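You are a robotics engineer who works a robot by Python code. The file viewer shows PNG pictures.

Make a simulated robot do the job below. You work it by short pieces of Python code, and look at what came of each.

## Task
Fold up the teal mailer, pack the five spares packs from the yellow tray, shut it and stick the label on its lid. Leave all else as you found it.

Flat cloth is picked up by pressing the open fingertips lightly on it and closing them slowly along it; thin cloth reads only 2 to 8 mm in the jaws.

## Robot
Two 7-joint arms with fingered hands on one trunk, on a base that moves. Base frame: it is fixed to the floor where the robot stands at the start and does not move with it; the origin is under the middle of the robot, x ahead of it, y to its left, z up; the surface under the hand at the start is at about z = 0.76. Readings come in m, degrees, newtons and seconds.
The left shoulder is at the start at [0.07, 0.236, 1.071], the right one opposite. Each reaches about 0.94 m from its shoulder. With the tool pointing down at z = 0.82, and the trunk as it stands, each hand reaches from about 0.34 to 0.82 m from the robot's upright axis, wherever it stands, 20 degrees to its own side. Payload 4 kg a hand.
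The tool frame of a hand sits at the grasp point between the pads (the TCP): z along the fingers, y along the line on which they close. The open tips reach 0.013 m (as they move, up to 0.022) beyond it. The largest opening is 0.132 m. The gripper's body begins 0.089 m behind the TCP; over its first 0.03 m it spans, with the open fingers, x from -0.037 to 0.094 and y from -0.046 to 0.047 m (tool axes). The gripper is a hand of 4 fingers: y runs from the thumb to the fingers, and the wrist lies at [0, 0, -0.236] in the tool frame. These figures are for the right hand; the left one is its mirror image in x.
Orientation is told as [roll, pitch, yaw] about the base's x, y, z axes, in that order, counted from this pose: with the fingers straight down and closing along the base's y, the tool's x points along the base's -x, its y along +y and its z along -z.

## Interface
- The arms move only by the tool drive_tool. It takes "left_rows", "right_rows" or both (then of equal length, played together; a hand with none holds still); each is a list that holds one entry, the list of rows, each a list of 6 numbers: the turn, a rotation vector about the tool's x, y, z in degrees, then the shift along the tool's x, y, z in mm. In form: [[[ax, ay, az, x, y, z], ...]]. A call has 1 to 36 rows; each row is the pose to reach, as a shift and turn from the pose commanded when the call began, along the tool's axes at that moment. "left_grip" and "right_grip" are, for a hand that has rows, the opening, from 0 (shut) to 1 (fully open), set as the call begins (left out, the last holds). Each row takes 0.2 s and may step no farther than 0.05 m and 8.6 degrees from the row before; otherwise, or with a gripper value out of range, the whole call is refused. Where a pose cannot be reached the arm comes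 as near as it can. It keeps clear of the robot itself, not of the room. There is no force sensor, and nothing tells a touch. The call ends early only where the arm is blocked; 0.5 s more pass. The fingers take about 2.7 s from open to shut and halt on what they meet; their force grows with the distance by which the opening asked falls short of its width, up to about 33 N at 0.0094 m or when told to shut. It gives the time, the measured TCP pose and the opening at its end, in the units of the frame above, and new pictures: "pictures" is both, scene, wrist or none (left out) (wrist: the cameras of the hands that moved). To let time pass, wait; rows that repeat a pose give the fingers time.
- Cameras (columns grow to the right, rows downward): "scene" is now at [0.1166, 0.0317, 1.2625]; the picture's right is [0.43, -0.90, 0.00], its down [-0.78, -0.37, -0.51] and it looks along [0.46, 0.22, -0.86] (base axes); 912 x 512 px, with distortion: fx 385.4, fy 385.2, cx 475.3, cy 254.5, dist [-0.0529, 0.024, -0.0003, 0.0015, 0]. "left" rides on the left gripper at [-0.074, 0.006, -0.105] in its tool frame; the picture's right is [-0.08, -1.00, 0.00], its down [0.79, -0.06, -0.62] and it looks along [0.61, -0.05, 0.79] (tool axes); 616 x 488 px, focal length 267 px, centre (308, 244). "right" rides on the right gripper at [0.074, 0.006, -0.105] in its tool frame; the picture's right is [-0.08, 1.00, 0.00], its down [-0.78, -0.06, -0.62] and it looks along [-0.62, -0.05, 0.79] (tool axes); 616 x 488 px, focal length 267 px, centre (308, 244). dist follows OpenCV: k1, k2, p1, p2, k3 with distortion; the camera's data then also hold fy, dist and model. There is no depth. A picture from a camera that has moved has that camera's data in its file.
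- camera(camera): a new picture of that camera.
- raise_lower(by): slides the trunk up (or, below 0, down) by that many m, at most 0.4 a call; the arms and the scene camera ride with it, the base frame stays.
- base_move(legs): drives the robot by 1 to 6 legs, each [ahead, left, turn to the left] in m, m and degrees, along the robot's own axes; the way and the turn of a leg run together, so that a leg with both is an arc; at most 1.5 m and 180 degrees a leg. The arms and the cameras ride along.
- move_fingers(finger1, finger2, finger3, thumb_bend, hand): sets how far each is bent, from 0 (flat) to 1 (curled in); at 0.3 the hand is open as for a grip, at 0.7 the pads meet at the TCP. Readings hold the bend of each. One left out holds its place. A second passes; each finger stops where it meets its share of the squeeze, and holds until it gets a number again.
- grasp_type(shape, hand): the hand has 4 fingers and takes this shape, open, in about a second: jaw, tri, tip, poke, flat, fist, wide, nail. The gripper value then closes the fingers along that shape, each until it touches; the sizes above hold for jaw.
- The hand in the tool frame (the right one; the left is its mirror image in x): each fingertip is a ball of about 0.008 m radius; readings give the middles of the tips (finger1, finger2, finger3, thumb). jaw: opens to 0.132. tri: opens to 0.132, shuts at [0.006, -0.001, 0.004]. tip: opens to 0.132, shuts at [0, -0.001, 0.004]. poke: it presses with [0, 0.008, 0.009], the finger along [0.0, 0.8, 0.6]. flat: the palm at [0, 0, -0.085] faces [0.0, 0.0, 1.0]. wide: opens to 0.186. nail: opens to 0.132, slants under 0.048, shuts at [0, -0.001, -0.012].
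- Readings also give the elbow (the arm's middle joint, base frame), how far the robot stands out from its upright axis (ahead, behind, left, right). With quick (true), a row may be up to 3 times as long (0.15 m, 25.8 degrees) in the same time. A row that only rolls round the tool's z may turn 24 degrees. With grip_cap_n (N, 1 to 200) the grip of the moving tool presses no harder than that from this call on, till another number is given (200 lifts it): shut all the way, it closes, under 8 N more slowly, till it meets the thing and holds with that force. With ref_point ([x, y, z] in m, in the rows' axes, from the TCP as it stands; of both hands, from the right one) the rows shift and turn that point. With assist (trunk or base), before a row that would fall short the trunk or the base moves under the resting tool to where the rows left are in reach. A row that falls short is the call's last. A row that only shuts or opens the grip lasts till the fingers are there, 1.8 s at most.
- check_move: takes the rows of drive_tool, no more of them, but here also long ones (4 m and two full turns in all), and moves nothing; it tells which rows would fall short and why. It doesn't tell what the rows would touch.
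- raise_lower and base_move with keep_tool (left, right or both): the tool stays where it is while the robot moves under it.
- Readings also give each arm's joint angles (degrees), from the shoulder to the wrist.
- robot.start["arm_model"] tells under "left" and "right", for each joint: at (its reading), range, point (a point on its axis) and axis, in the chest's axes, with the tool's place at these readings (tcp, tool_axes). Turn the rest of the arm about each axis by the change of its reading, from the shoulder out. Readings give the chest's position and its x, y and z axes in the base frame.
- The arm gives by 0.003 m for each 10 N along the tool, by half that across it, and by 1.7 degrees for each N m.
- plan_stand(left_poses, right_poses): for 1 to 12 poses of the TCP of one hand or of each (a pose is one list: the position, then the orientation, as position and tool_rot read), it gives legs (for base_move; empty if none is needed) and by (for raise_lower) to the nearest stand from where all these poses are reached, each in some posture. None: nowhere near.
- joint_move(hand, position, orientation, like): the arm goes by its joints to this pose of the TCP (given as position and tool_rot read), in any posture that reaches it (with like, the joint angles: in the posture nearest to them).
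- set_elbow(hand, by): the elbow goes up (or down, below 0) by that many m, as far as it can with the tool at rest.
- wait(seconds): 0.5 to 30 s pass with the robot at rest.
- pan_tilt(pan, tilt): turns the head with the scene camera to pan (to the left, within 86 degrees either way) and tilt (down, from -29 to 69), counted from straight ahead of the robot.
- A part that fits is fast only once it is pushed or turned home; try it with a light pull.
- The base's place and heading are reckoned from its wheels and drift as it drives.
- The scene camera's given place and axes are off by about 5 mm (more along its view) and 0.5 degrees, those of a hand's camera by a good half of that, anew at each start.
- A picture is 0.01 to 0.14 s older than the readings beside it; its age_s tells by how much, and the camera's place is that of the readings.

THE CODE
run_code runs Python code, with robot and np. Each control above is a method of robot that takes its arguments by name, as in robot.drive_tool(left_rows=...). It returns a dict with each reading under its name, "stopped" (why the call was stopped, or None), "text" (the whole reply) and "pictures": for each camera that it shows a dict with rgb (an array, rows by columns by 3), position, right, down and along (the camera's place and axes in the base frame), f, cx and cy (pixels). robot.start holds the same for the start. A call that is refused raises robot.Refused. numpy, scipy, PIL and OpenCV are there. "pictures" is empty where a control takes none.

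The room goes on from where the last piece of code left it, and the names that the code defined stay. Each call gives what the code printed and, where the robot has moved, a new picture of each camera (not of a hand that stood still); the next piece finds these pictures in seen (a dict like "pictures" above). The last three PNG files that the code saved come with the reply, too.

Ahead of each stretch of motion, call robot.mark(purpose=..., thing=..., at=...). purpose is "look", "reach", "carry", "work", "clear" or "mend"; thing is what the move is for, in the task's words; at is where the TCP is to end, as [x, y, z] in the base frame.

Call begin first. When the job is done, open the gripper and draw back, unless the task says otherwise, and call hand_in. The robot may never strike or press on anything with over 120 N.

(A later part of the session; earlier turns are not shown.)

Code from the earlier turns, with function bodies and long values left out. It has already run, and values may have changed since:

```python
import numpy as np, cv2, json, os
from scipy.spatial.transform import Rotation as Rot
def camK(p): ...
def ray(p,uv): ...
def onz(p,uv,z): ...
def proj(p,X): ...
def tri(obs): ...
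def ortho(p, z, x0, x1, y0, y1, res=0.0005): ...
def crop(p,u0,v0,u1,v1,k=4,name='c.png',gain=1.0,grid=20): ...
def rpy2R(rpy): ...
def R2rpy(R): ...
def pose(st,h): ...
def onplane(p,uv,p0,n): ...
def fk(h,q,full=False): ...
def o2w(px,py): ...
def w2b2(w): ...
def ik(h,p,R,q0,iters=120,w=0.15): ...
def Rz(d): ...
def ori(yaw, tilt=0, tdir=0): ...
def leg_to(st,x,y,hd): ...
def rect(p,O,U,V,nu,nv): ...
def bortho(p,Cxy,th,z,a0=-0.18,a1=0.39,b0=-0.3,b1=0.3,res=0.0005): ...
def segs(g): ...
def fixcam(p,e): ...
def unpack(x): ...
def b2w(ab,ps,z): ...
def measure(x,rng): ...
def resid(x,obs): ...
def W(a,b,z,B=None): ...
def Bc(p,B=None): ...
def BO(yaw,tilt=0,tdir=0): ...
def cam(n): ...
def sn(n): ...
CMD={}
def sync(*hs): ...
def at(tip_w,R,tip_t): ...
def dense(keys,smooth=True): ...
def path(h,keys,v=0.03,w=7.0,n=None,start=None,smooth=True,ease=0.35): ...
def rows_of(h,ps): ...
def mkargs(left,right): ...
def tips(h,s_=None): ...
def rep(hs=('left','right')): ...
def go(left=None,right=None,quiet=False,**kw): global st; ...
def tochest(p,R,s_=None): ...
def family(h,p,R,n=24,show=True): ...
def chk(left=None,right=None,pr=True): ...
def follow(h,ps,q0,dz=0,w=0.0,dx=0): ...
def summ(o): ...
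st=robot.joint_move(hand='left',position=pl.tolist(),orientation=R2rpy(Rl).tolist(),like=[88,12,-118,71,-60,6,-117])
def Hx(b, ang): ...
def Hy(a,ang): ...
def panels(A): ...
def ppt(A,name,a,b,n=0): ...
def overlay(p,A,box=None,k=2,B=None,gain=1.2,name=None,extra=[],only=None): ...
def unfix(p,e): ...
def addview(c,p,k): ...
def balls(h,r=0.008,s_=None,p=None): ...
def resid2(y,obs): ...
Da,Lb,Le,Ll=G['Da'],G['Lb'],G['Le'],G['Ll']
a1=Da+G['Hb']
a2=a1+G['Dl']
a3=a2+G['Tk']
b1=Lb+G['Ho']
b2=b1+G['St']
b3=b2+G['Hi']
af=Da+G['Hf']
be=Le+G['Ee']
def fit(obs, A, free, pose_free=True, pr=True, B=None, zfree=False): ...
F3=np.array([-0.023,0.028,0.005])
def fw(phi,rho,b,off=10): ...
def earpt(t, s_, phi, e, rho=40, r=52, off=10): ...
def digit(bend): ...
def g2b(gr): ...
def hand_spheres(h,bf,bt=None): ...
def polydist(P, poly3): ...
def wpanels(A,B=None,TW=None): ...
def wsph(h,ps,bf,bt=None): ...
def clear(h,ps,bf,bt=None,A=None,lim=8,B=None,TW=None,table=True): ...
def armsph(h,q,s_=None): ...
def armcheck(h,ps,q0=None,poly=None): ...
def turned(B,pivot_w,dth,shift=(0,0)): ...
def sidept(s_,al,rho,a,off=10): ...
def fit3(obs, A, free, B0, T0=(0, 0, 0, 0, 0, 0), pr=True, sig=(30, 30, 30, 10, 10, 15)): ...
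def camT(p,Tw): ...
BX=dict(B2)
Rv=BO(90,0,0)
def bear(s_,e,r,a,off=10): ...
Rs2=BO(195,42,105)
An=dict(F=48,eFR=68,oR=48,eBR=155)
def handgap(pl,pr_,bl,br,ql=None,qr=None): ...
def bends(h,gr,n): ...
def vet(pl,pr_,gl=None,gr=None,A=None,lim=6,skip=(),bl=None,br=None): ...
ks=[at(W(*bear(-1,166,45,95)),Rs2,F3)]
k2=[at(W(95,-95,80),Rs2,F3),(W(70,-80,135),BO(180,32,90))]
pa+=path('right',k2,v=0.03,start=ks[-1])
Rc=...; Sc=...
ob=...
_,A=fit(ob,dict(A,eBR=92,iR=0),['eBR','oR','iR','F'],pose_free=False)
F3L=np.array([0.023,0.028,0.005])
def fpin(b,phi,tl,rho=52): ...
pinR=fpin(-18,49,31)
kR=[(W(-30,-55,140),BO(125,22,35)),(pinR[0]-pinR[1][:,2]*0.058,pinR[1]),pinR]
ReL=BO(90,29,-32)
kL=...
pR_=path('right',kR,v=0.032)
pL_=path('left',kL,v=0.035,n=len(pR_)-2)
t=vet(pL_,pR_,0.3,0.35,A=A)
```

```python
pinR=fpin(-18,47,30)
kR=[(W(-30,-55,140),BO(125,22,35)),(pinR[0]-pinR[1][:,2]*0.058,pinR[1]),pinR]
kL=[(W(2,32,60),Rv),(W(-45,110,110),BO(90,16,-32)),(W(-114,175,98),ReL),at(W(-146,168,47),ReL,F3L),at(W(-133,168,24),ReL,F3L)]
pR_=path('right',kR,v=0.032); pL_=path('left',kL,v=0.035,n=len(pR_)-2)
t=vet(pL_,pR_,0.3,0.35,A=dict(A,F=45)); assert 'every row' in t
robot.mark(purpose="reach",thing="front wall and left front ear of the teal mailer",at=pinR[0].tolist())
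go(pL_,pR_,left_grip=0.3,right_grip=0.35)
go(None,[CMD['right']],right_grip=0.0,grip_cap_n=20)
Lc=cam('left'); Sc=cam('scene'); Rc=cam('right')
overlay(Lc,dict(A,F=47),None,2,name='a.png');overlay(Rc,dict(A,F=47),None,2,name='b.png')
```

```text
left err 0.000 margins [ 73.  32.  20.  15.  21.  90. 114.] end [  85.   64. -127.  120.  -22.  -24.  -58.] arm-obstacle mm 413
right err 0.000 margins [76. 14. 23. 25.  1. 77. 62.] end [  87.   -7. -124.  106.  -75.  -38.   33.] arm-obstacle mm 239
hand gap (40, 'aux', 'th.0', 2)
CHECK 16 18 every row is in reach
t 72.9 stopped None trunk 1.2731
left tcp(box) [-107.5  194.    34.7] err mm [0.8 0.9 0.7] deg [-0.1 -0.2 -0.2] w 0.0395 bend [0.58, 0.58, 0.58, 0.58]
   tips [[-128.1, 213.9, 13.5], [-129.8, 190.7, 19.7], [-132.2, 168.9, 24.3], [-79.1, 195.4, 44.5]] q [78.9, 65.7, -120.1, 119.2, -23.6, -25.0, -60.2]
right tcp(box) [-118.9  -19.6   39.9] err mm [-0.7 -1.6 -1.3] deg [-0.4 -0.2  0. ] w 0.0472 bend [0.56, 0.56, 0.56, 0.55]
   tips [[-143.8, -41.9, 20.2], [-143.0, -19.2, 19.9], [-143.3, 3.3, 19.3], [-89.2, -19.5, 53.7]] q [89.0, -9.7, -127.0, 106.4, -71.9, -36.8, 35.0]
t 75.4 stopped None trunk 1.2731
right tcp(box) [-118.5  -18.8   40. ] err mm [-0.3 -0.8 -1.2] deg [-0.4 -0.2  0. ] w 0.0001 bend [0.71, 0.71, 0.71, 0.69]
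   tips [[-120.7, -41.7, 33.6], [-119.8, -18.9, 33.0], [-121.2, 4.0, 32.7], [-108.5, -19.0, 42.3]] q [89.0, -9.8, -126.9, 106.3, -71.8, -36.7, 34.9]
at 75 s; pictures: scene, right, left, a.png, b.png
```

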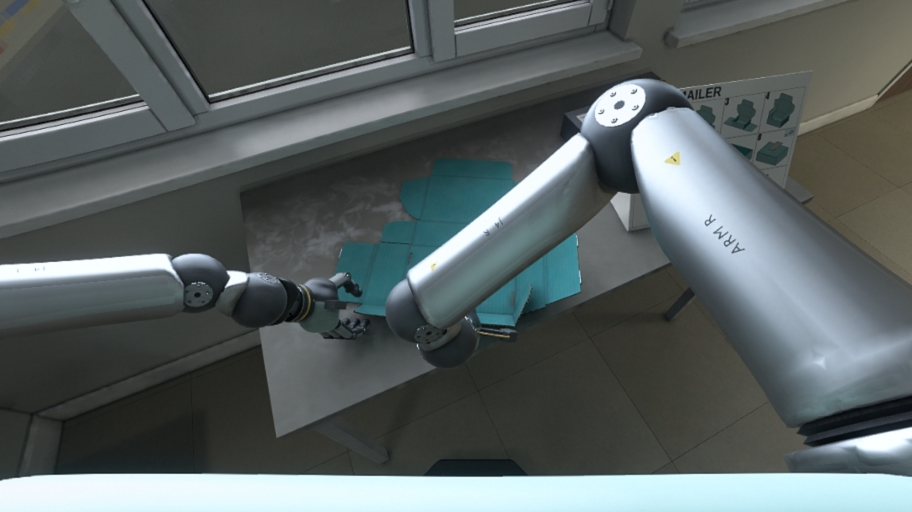

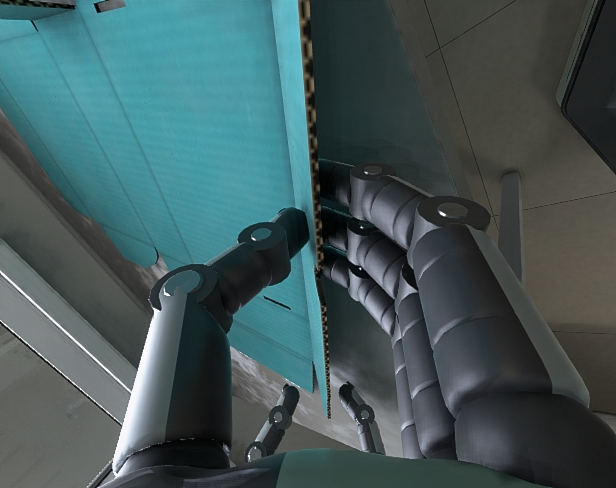

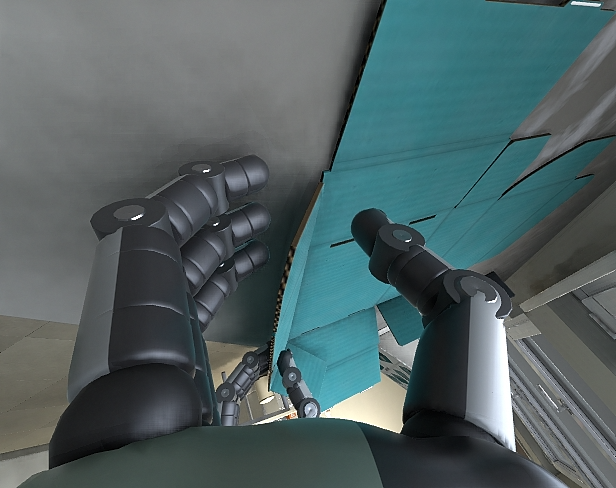

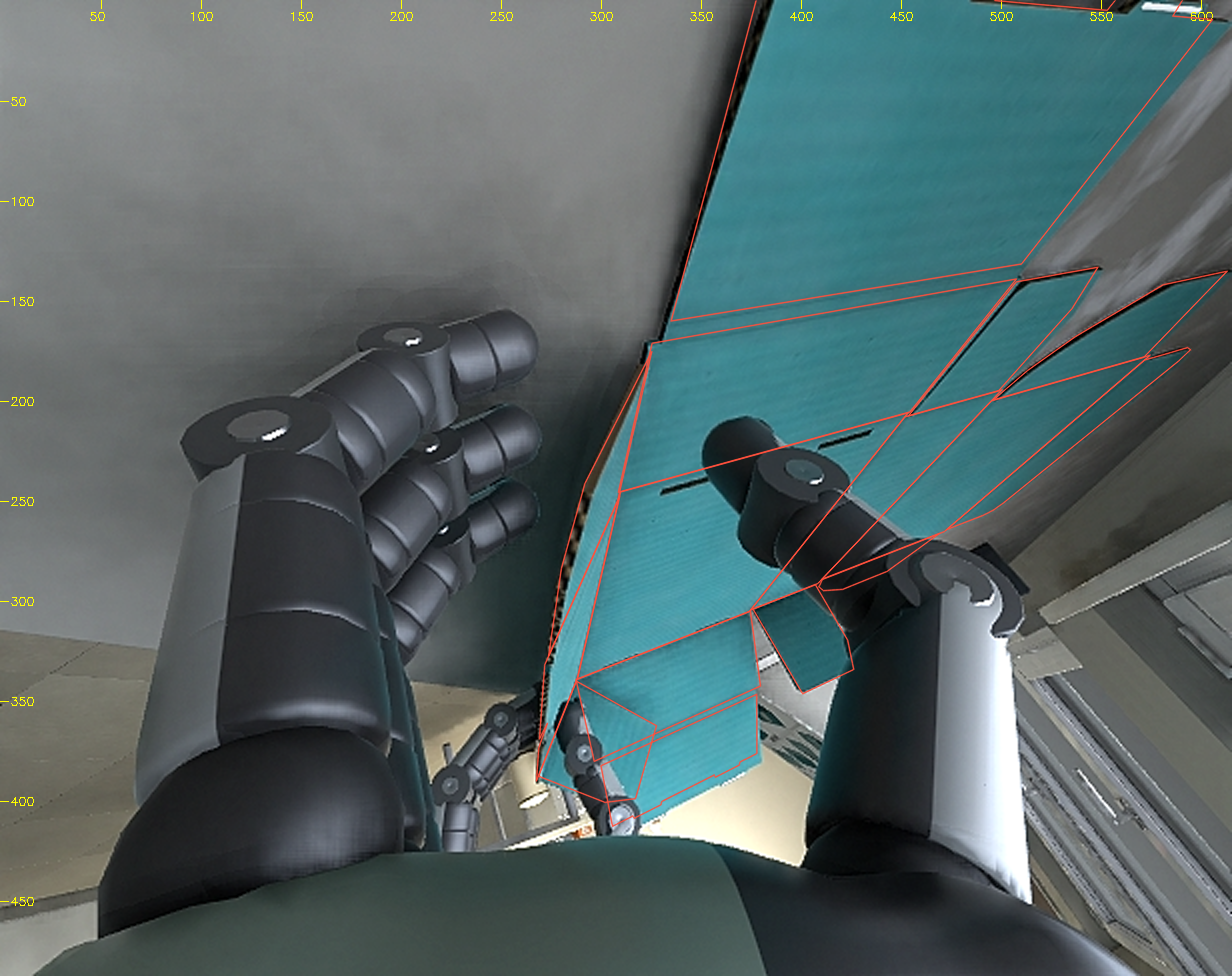

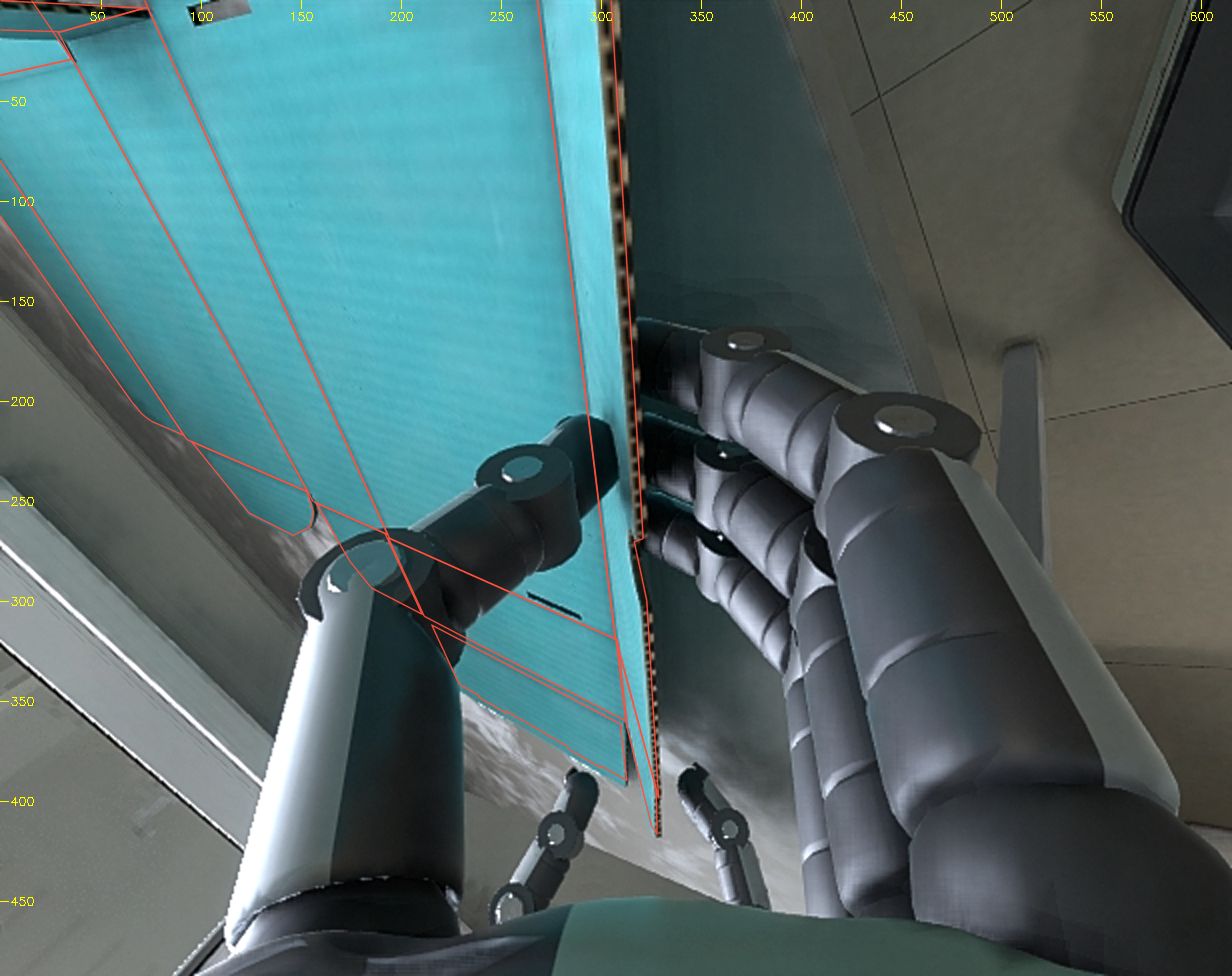

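```python
sync('left')
def touch(h,fn,A_,panel,bf,lo=4,hi=40,bt=None):
    # smallest offset at which the hand just touches the panel
    for off in np.arange(hi,lo,-0.5):
        ps=fn(off); N,P,r=wsph(h,ps,bf,bt); d=(polydist(P,wpanels(A_)[panel])-r-0.001); d=np.array([x_ for x_,n_ in zip(d,N) if not n_.startswith('th')]).min()
        if d<0: return ps,off
    return ps,off
ks=[]
for e,r_ in ((0,52),(25,52),(50,52),(75,52),(100,52),(120,50),(140,47),(155,45),(165,44)):
    ps,off=touch('left',lambda o:at(W(*earpt(-1,1,47,e,rho=44,r=r_,off=o)),ReL,F3L),dict(A,F=47,eFL=e),'eFL',0.58)
    ks.append(ps); print(e,off,clear('left',ps,0.58,A=dict(A,F=47,eFL=e),lim=5),handgap(ps,CMD['right'],0.58,0.7))
pL_=path('left',ks,v=0.017)
t=vet(pL_,None,A=dict(A,F=47),skip=('eFL',))
```

```text
0 9.5 {'eFL': ('f3.2', -0.5)} (117, 'aux', 'aux')
25 10.0 {'eFL': ('f3.2', -0.0)} (123, 'aux', 'aux')
50 9.5 {'eFL': ('f3.2', -0.5)} (122, 'aux', 'aux')
75 10.0 {'eFL': ('f3.2', -0.0)} (115, 'aux', 'aux')
100 9.5 {'eFL': ('f3.2', -0.5)} (102, 'aux', 'aux')
120 10.5 {'eFL': ('f3.1', -0.5)} (88, 'aux', 'aux')
140 13.0 {'eFL': ('f3.1', -0.4)} (74, 'aux', 'aux')
155 15.0 {'eFL': ('f3.1', -0.2)} (64, 'aux', 'aux')
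165 16.0 {'eFL': ('f3.1', -0.2)} (57, 'aux', 'aux')
left err 0.000 margins [ 85.  73.  27.  26.  48.  85. 113.] end [  82.   50. -115.  117.  -34.  -30.  -43.] arm-obstacle mm 618
hand gap (57, 'aux', 'aux', 10)
CHECK 11 0 every row is in reach
at 75 s; pictures: scene
```

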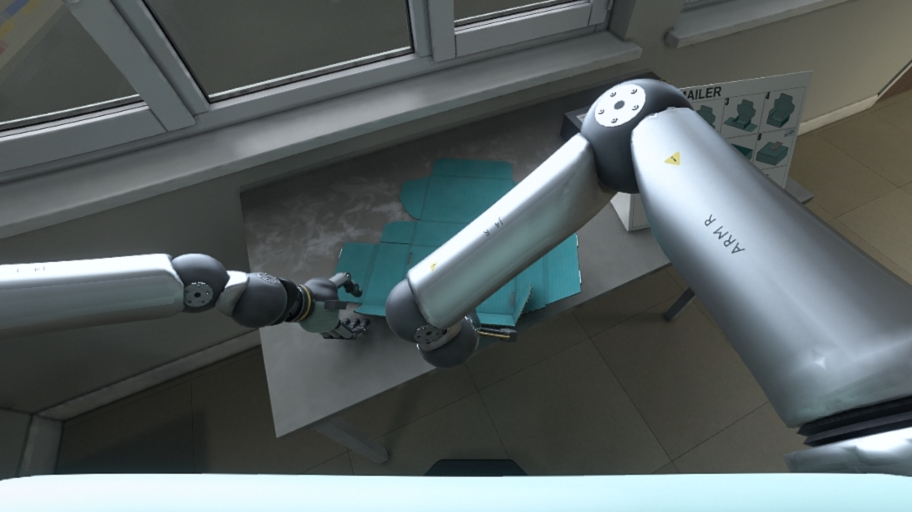

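```python
pL_=path('left',ks,v=0.013)
robot.mark(purpose="work",thing="left front ear of the teal mailer",at=ks[-1][0].tolist())
go(pL_,None); rep(['right'])
Lc=cam('left'); Sc=cam('scene'); Rc=cam('right')
overlay(Lc,dict(A,F=47,eFL=165),None,2,name='a.png');overlay(Rc,dict(A,F=47,eFL=165),(150,200,450,480),4,name='b.png')
```

```text
t 78.9 stopped None trunk 1.2738
left tcp(box) [-61.5 103.5  59.7] err mm [ 2.8 -0.1 -0.8] deg [-0.2 -0.1  0. ] w 0.0392 bend [0.58, 0.58, 0.58, 0.58]
   tips [[-82.2, 123.4, 38.5], [-83.8, 100.2, 44.7], [-85.8, 78.7, 49.9], [-33.1, 105.0, 69.5]] q [82.1, 49.6, -115.9, 117.1, -33.2, -29.5, -43.1]
t 78.9 stopped None trunk 1.2738
right tcp(box) [-118.9  -18.8   39.8] err mm [-0.7 -0.8 -1.4] deg [-0.3 -0.2  0. ] w 0.0001 bend [0.71, 0.71, 0.71, 0.69]
   tips [[-121.5, -41.5, 32.3], [-120.0, -18.9, 32.2], [-120.7, 5.0, 33.4], [-108.8, -19.0, 42.1]] q [89.3, -10.2, -127.3, 106.4, -71.5, -36.4, 35.3]
at 79 s; pictures: scene, left, a.png, b.png
```

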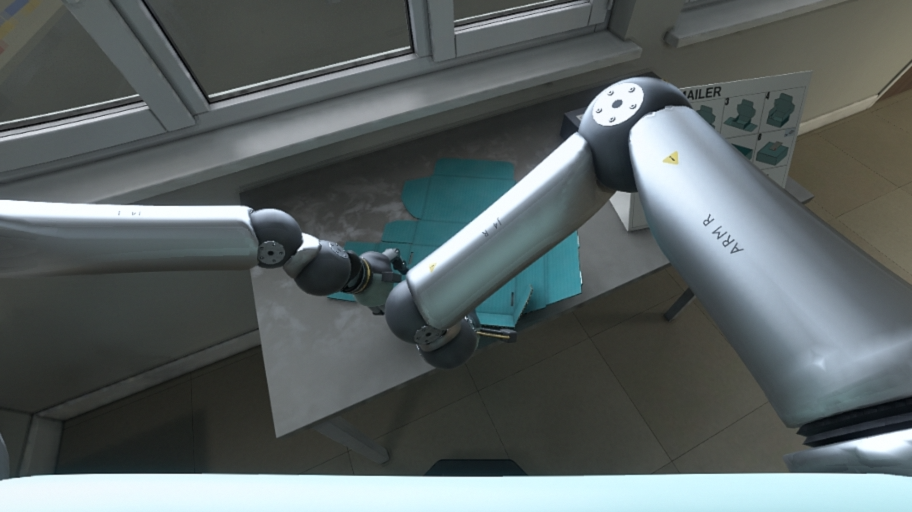

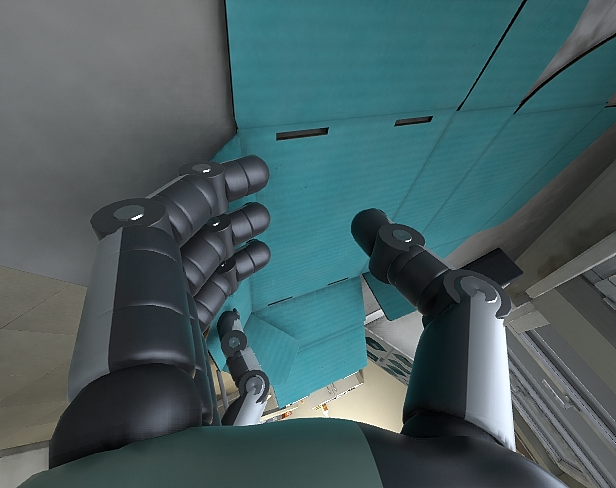

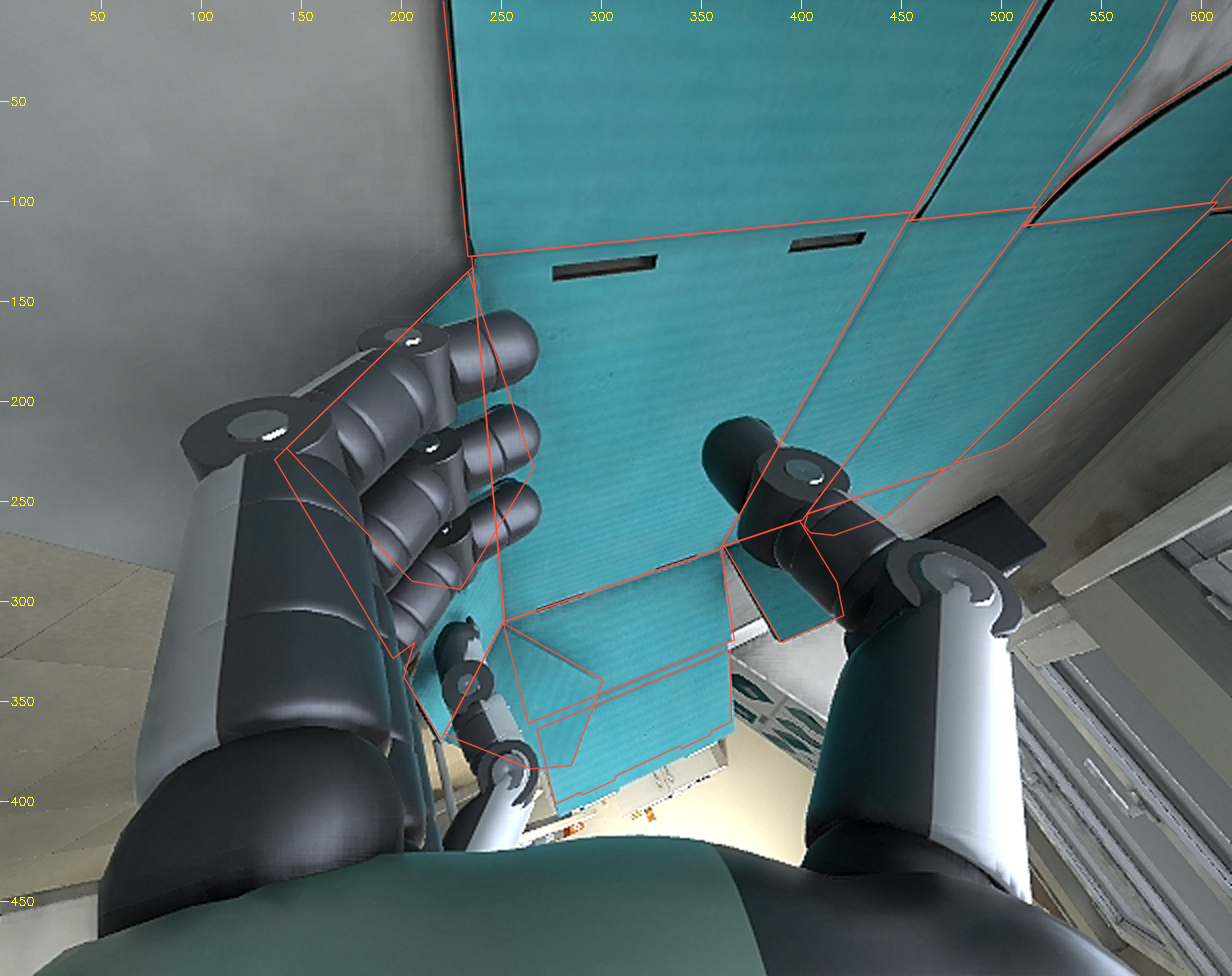

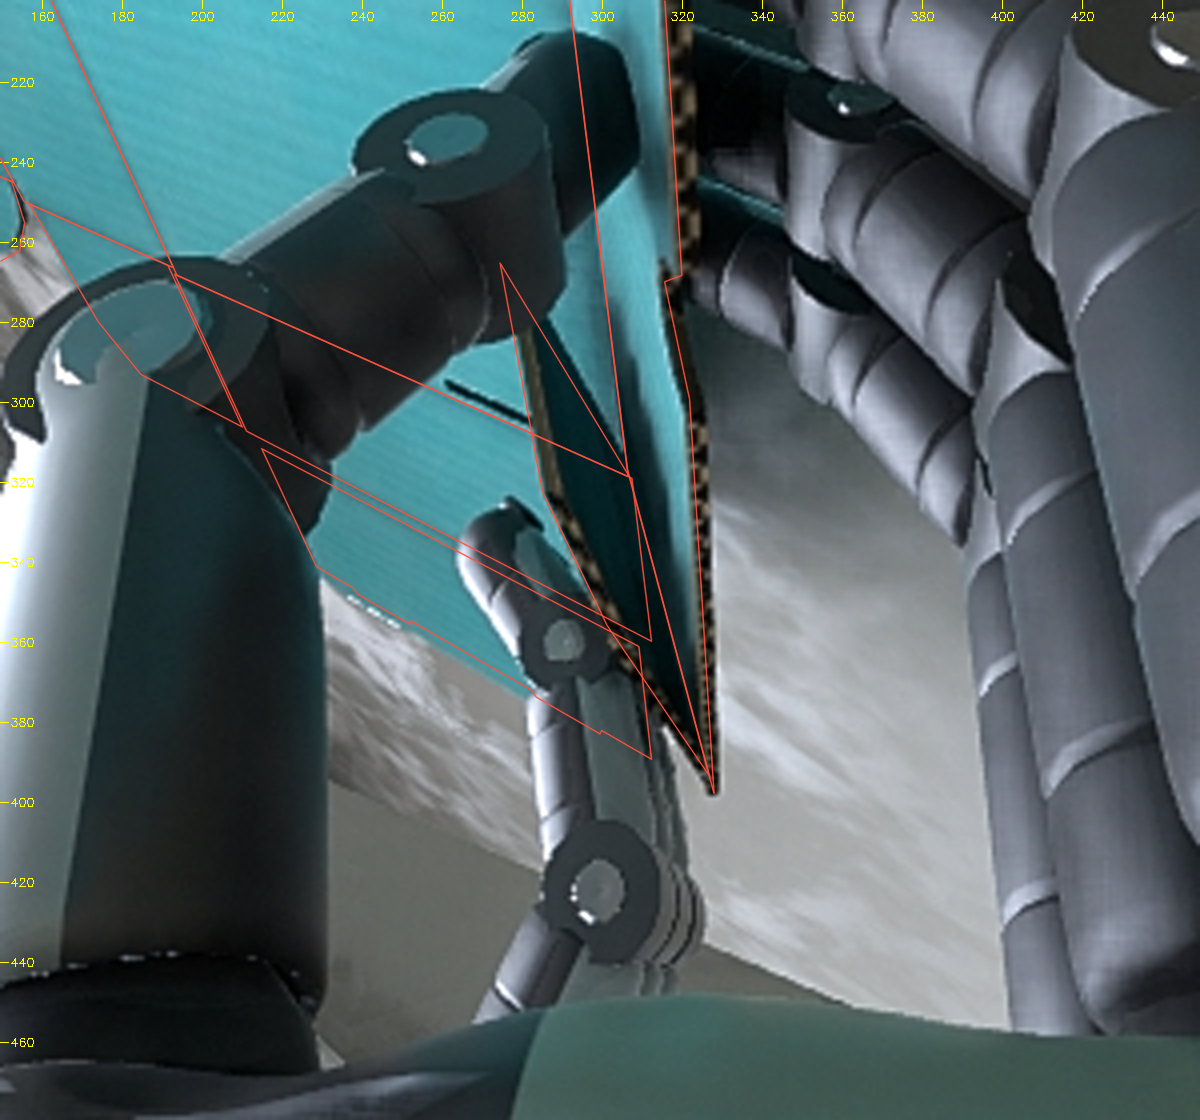

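```python
BXa=dict(BX); p0,R0_=CMD['right']
B3=turned(BXa,p0,13)
k1=[at(W(*earpt(-1,1,47,e,rho=46,r=r_,off=o)),ReL,F3L) for e,r_,o in ((135,50,14),(100,55,12),(65,66,12))]
BX=B3
RsL=BO(-22,42,-112)
k1+=[(W(10,235,112),BO(40,32,-60)),at(W(100,225,85),RsL,F3L)]
BX=BXa
pL_=path('left',k1,v=0.03)
ax_a=Rz(B3['th'])[:,0]
RturnR=Rz(13)@R0_; pturnR=p0.copy()
kR=[(p0+[0,0,0.018],Rot.from_rotvec(np.radians(2.5)*ax_a).as_matrix()@Rz(2)@R0_),(pturnR+[0,0,0.033],Rot.from_rotvec(np.radians(6)*ax_a).as_matrix()@RturnR)]
pr=path('right',kR,v=0.007,w=1.7,ease=0.7); print(len(pL_),len(pr))
pR_=[CMD['right']]*(len(pL_)-len(pr))+pr
t=vet(pL_,pR_,A=dict(A,F=47,eFL=88),skip=('F',))
```

```text
20 13
left err 0.000 margins [76. 53. 11. 27. 48. 44. 21.] end [  88.   30. -136.   44.  -30.   71. -151.] arm-obstacle mm 622
   left 0 {'eFL': ('f2.1', -7.4)}
   left 1 {'eFL': ('f2.2', -1.7)}
   left 2 {'eFL': ('f3.2', -2.1)}
right err 0.000 margins [ 75.  13.  19.  26.  13.  73. 137.] end [  95.    2. -128.  118.  -56.  -42.   15.] arm-obstacle mm 444
hand gap (74, 'aux', 'aux', 0)
CHECK 20 20 every row is in reach
at 79 s; pictures: scene
```

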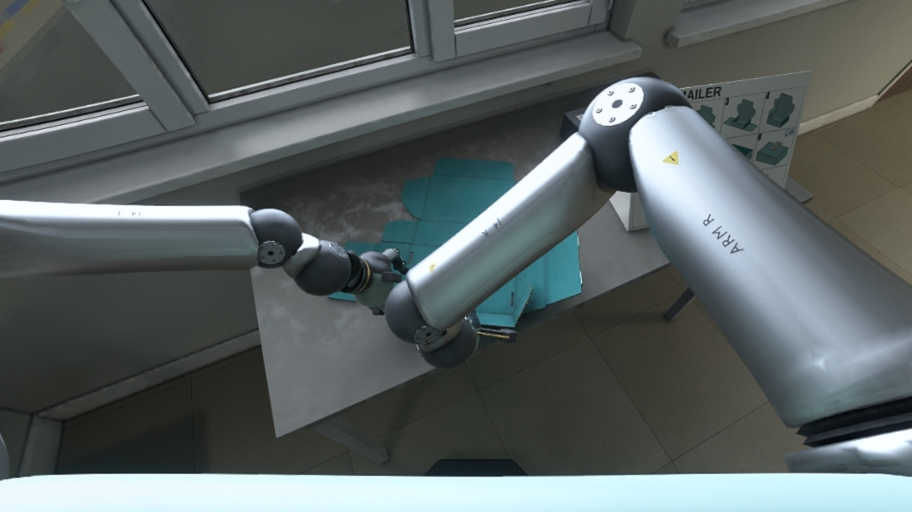

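```python
robot.mark(purpose="reach",thing="left side wall and back ear of the teal mailer",at=k1[-1][0].tolist())
go(pL_,pR_)
Lc=cam('left'); Sc=cam('scene'); Rc=cam('right')
A.update(F=46,eFL=88)
Tg,_,_=fit3([],A,[],B3,(0,0,26,3.5,6,0))
overlay(camT(Sc,Tg),A,(280,140,620,380),4,B=B3,name='a.png'); overlay(camT(Lc,Tg),A,None,2,B=B3,name='b.png')
```

```text
t 83.5 stopped None trunk 1.2711
left tcp(box) [ 60.5 246.5 107.7] err mm [ 0.8 -0.5  0.2] deg [-0.1  0.1  0. ] w 0.0396 bend [0.58, 0.58, 0.58, 0.58]
   tips [[86.2, 259.1, 86.3], [62.5, 263.0, 86.3], [39.6, 266.8, 85.9], [57.3, 222.6, 125.7]] q [88.9, 30.6, -136.7, 44.4, -28.8, 70.9, -149.3]
right tcp(box) [-118.2  -17.3   75. ] err mm [-0.   0.7  0.8] deg [-0.2 -0.4  0.1] w 0.0001 bend [0.71, 0.71, 0.71, 0.69]
   tips [[-114.7, -39.3, 66.1], [-119.4, -17.6, 68.3], [-126.2, 5.3, 69.5], [-108.3, -15.4, 77.2]] q [95.6, 0.7, -127.3, 118.3, -56.6, -42.5, 16.4]
at 84 s; pictures: scene, right, left, a.png, b.png
```

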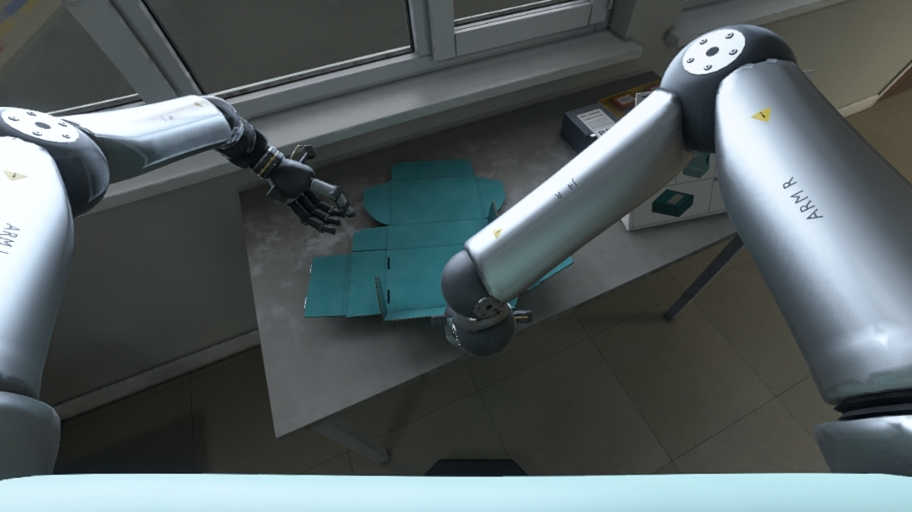

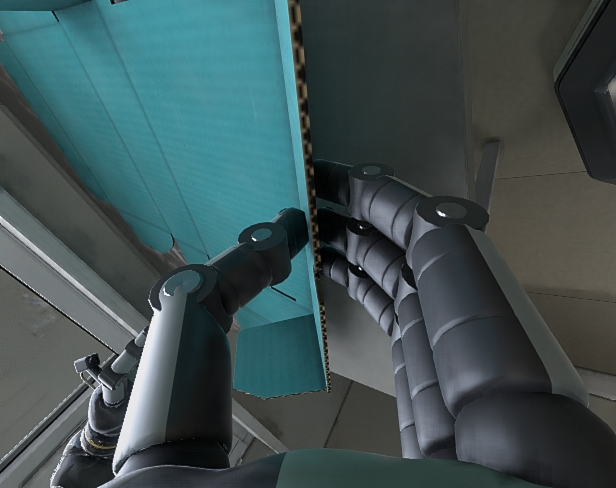

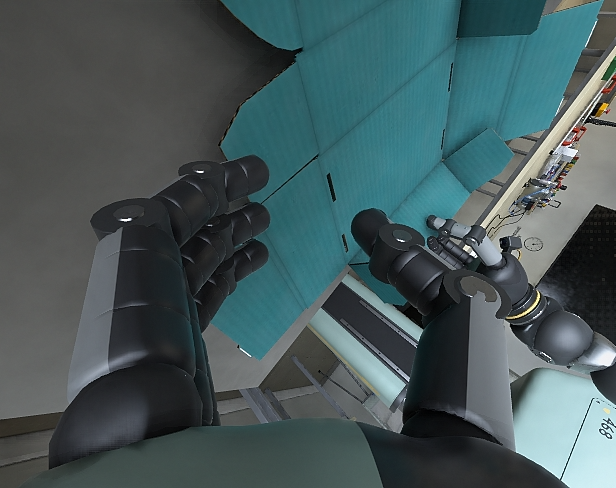

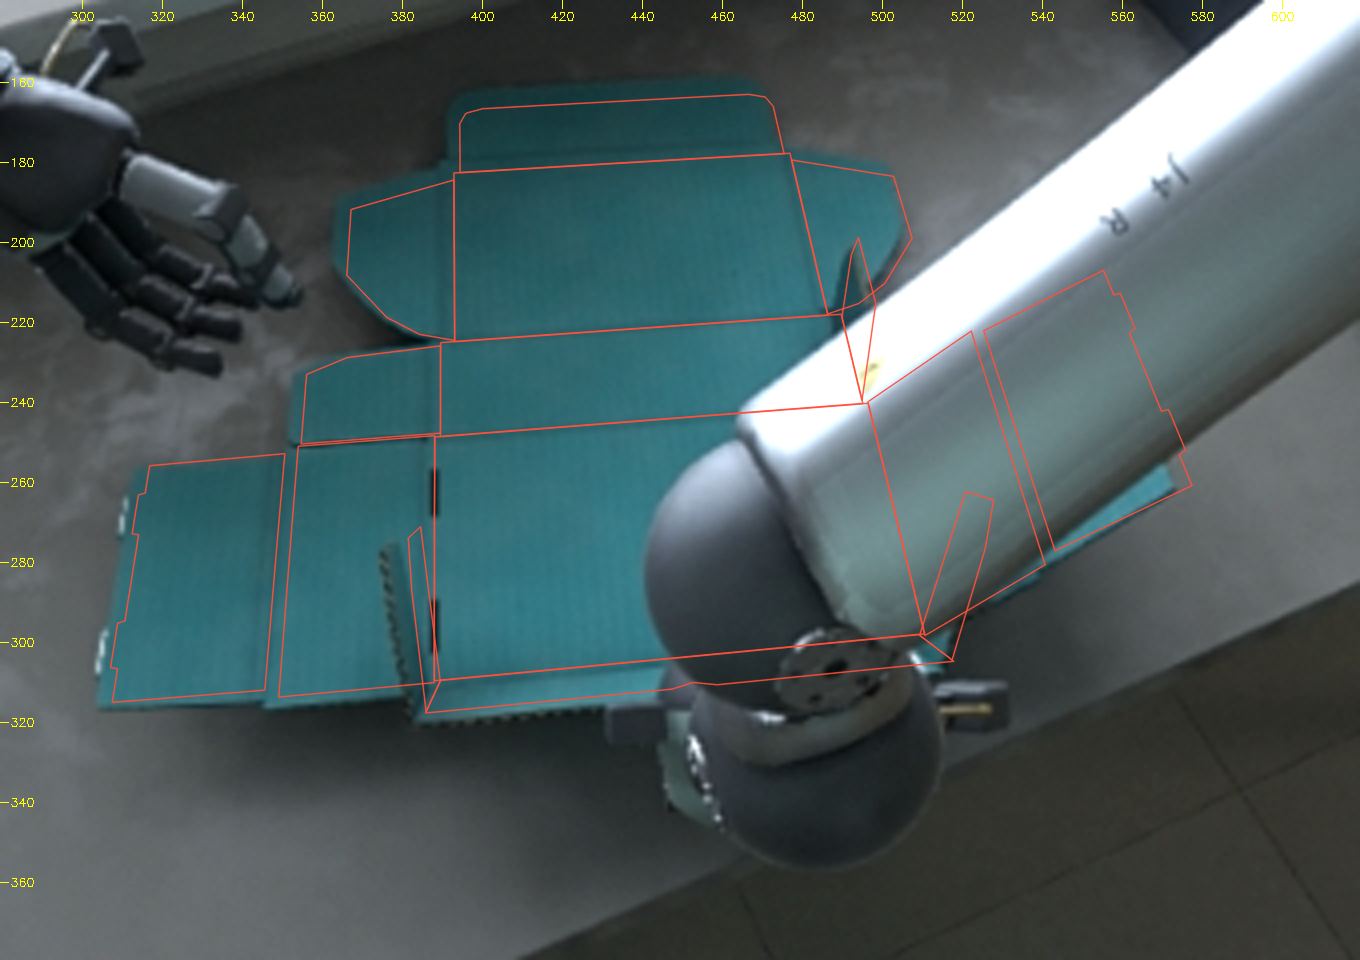

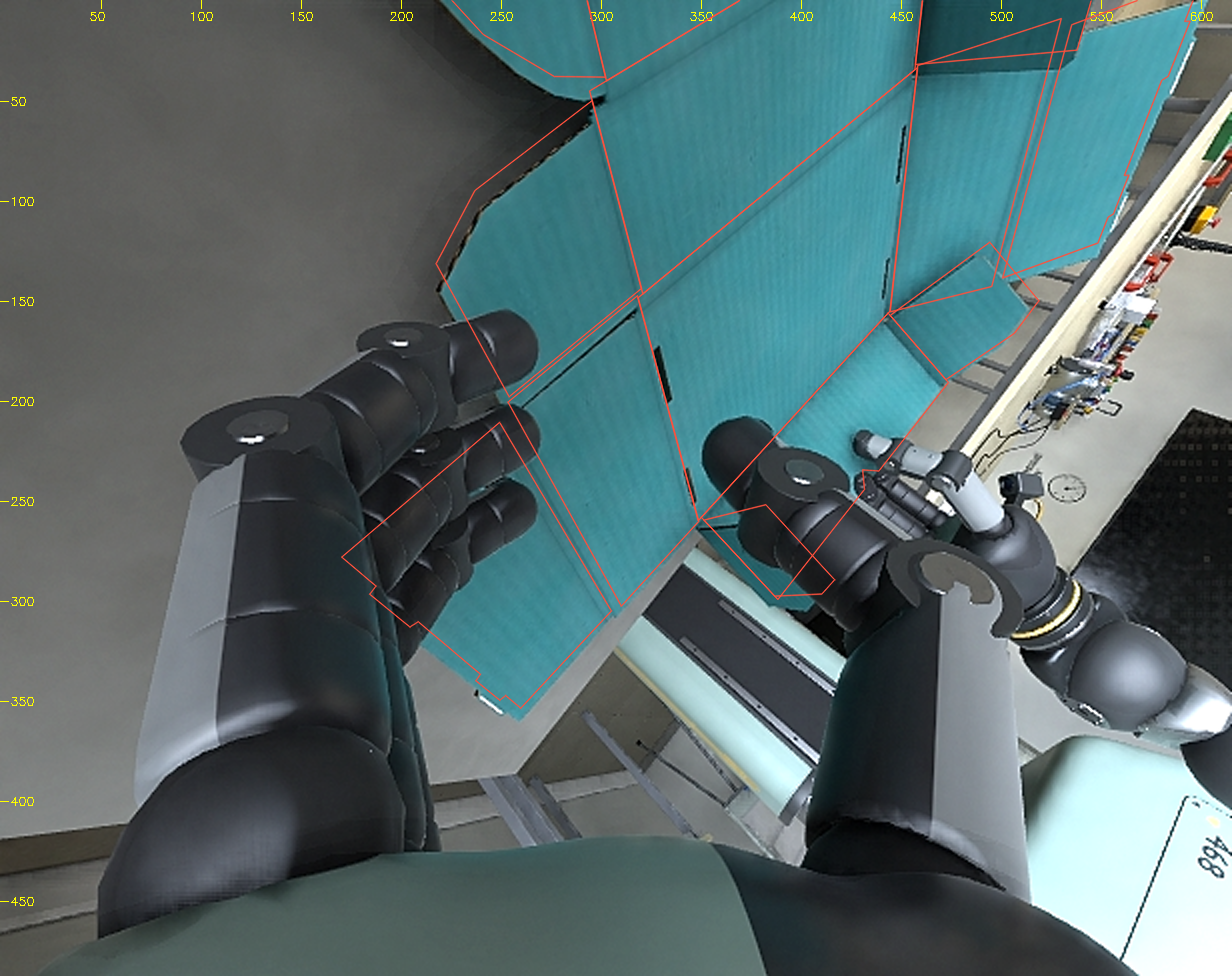

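```python
ob=[(Lc,'base',(80,117),(317,155)),(Lc,'base',(57,113.8),(328,173)),(Lc,'base',(24.7,113.8),(333.5,200)),(Lc,'eBL',(Da+55,be),(220,146)),(Lc,'B',(a1,Ll),(302,49)),(Lc,'iL',(-74,b3),(260,359)),(Lc,'base',(57,-113.8),(451.5,62)),(Lc,'base',(24.7,-113.8),(448.5,91)),
(Sc,'base',(57,113.8),(388,256.7)),(Sc,'base',(24.7,113.8),(387.7,268.3)),(Sc,'base',(-24.7,113.8),(388,289.5)),(Sc,'base',(-57,113.8),(388,302.5)),(Sc,'iL',(74,b3),(313.3,256.3)),(Sc,'iL',(-74,b3),(303.5,316)),
(Sc,'tuck',((a3,-90),(a3,90)),(435,160.5)),(Sc,'lid',((a2,-90),(a2,90)),(435,178)),(Sc,'F',((-af,20),(-af,110)),(410,318.5)),(Sc,'eFL',(-Da-55,be),(375.5,278))]
Tg,An,v6=fit3(ob,dict(A,B=0,lid=0),['F','B','lid','eFL'],B3,(0,0,26,3.5,6,0))
Pw=wpanels(An,B3,Tg)
for n in ('base','eBL','oL','iL'): print(n,np.round([Bc(q,B3) for q in Pw[n]]).astype(int).tolist())
```

```text
pose [-3.3  5.3 27.7  3.9  5.3  0.3] {'F': 44.4, 'B': 1.1, 'lid': 0.9, 'eFL': 83.6} res [ 2.2 -1.3 -0.5  0.9  0.9  0.6 -2.8 -0.8  0.9  1.8 -0.8  0.7 -0.3 -0.2 -0.5 -0.6  0.1  0.1  0.5  0.4  0.4 -1.4  0.5 -0.8 -0.1  0.5  0.6  1.1 -0.4  0.6 -0.2
 -0.1 -0.3]
base [[-82, -115, 26], [-82, 125, 42], [75, 126, 28], [75, -114, 11]]
eBL [[77, 122, 27], [78, 197, 32], [130, 197, 28], [141, 175, 26], [145, 123, 22]]
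oL [[-83, 125, 42], [-83, 197, 47], [76, 198, 32], [76, 126, 28]]
iL [[-78, 204, 47], [-77, 275, 52], [-58, 275, 50], [-57, 279, 50], [-31, 279, 48], [-30, 275, 47], [24, 276, 42], [25, 279, 43], [51, 279, 40], [52, 276, 40], [70, 276, 38], [71, 205, 33]]
at 84 s; pictures: none, as the robot has not moved
```

```python
A['eFL']=An['eFL']; A['F']=45
BX=dict(B3); BX['c']=B3['c']+Rz(B3['th'])[:2,:2]@np.array([-0.002,0.003]); BX['th']=B3['th']+0.3
sync('left'); RsL=BO(-22,42,-112)
kL=[at(W(94,231,27),RsL,F3L),at(W(88,219,11),RsL,F3L),at(W(65,169,10),RsL,F3L)]
pL_=path('left',kL,v=0.016,ease=0.6)
for ps in pL_: print(clear('left',ps,0.58,A=An,B=B3,TW=Tg,lim=3))
pR_=[CMD['right']]*(len(pL_)-1)+path('right',[(pturnR+[0,0,0.005],Rot.from_rotvec(np.radians(2)*ax_a).as_matrix()@RturnR)],v=0.008,ease=0.7)
t=chk(pL_,pR_); assert 'every row' in t
robot.mark(purpose="reach",thing="left side wall and back ear of the teal mailer",at=kL[-1][0].tolist())
go(pL_,pR_)
sync('right'); p0,R0_=CMD['right']; Rv=BO(90,0,0)
kR=[(p0-R0_[:,2]*0.010,R0_),(W(-128,-22,92),BO(90,22,0)),(W(-50,-28,98),BO(90,8,0)),(W(0,-30,55),Rv),(W(0,-30,24),Rv)]
pR_=[CMD['right']]+path('right',kR,v=0.026)+[(W(0,-30,z),Rv) for z in (16,11,8.5)]
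t=vet(None,pR_,None,0.75,A=A,skip=('base','table'))
```

```text
{}
{}
{}
{}
{}
{}
{}
{}
{'eBL': ('f1.1', -0.5)}
{'eBL': ('f1.1', -6.7), 'iL': ('f3.1', -0.0)}
{'eBL': ('f1.1', -10.9), 'oL': ('f3.1', 0.2), 'iL': ('f3.1', -3.7)}
{'eBL': ('f1.1', -11.1), 'oL': ('f3.1', -3.4), 'iL': ('f3.1', -6.3)}
CHECK 12 16 every row is in reach
t 87.2 stopped None trunk 1.2711
left tcp(box) [ 78.9 145.7  29.6] err mm [-0.9  1.5 -2.9] deg [0.2 0.1 0. ] w 0.0396 bend [0.58, 0.58, 0.58, 0.58]
   tips [[106.7, 153.0, 7.2], [84.5, 161.5, 8.3], [63.1, 170.3, 7.9], [70.4, 123.1, 47.5]] q [81.7, 30.6, -131.0, 51.6, -25.0, 58.1, -146.7]
right tcp(box) [-117.7  -18.5   48.7] err mm [-1.5  1.9  2.5] deg [ 0.2 -0.4  0. ] w 0.0001 bend [0.71, 0.71, 0.71, 0.69]
   tips [[-120.1, -41.2, 40.0], [-119.0, -18.9, 42.1], [-119.6, 4.8, 42.7], [-107.7, -18.8, 51.0]] q [92.3, -3.3, -128.8, 113.6, -59.6, -42.6, 17.5]
right err 0.000 margins [ 71.  17.  18.  27.  21.  73. 149.] end [  87.   -6. -127.   64.  -55.   13.  -23.] arm-obstacle mm 390
   right 0 {'F': ('f3.2', -6.9)}
   right 1 {'F': ('f2.2', -5.5)}
hand gap (123, 'th.1', 'aux', 14)
CHECK 0 15 every row is in reach
at 87 s; pictures: scene, right, left
```

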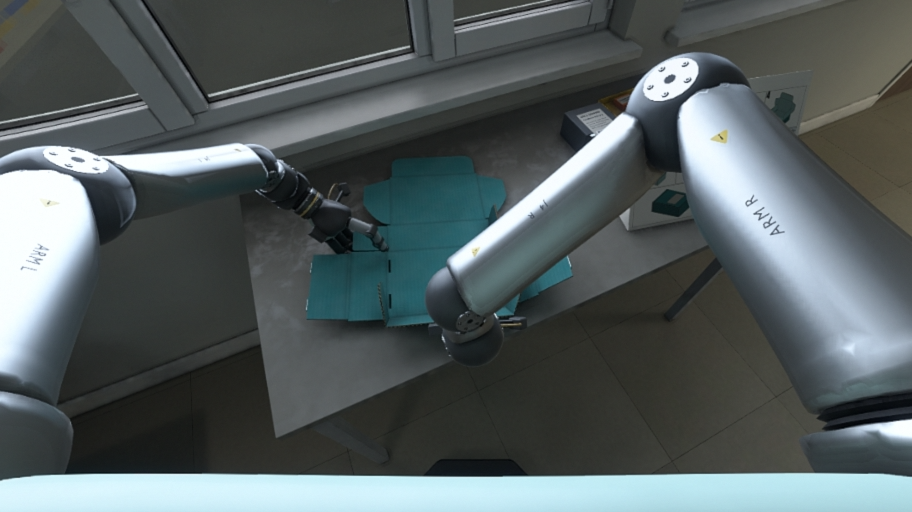

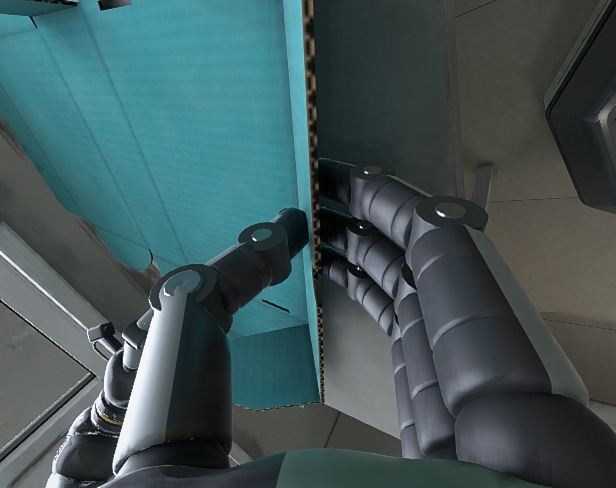

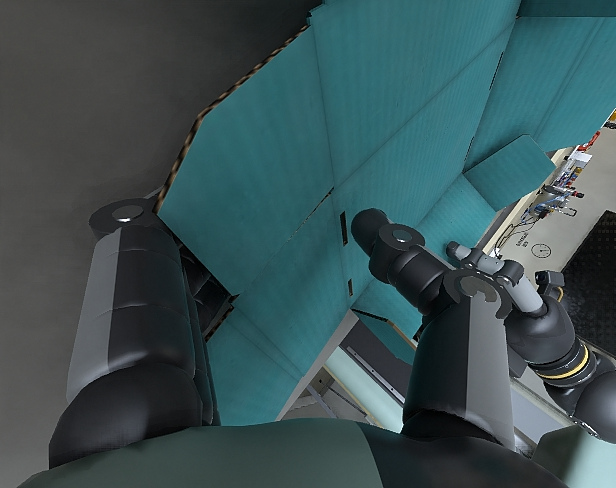

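```python
kR=[(p0-R0_[:,2]*0.010,R0_),(W(-128,-22,92),BO(90,22,0)),(W(-55,-28,98),BO(90,8,0)),(W(-6,-30,55),Rv),(W(-6,-30,24),Rv)]
pR_=[CMD['right']]+path('right',kR,v=0.026)+[(W(-6,-30,z),Rv) for z in (16,11.5,9)]
robot.mark(purpose="reach",thing="base of the teal mailer",at=W(-6,-30,12).tolist())
go(None,pR_,right_grip=0.7,grip_cap_n=200)
Lc=cam('left'); Sc=cam('scene'); Rc=cam('right')
An=dict(A,oL=20,eBL=32)
overlay(Sc,An,(280,140,620,380),4,name='a.png');overlay(Lc,An,None,2,name='b.png')
```

```text
t 92.9 stopped None trunk 1.2737
right tcp(box) [ -5.1 -31.2  13. ] err mm [ 0.9 -1.2  4. ] deg [-0.1  0.2  0.5] w 0.0929 bend [0.42, 0.42, 0.42, 0.42]
   tips [[-59.0, -55.2, 7.9], [-60.1, -30.7, 7.8], [-60.2, -9.5, 8.5], [51.4, -31.1, 9.1]] q [86.3, -5.4, -123.9, 64.0, -57.8, 10.6, -25.4]
at 93 s; pictures: scene, right, a.png, b.png
```

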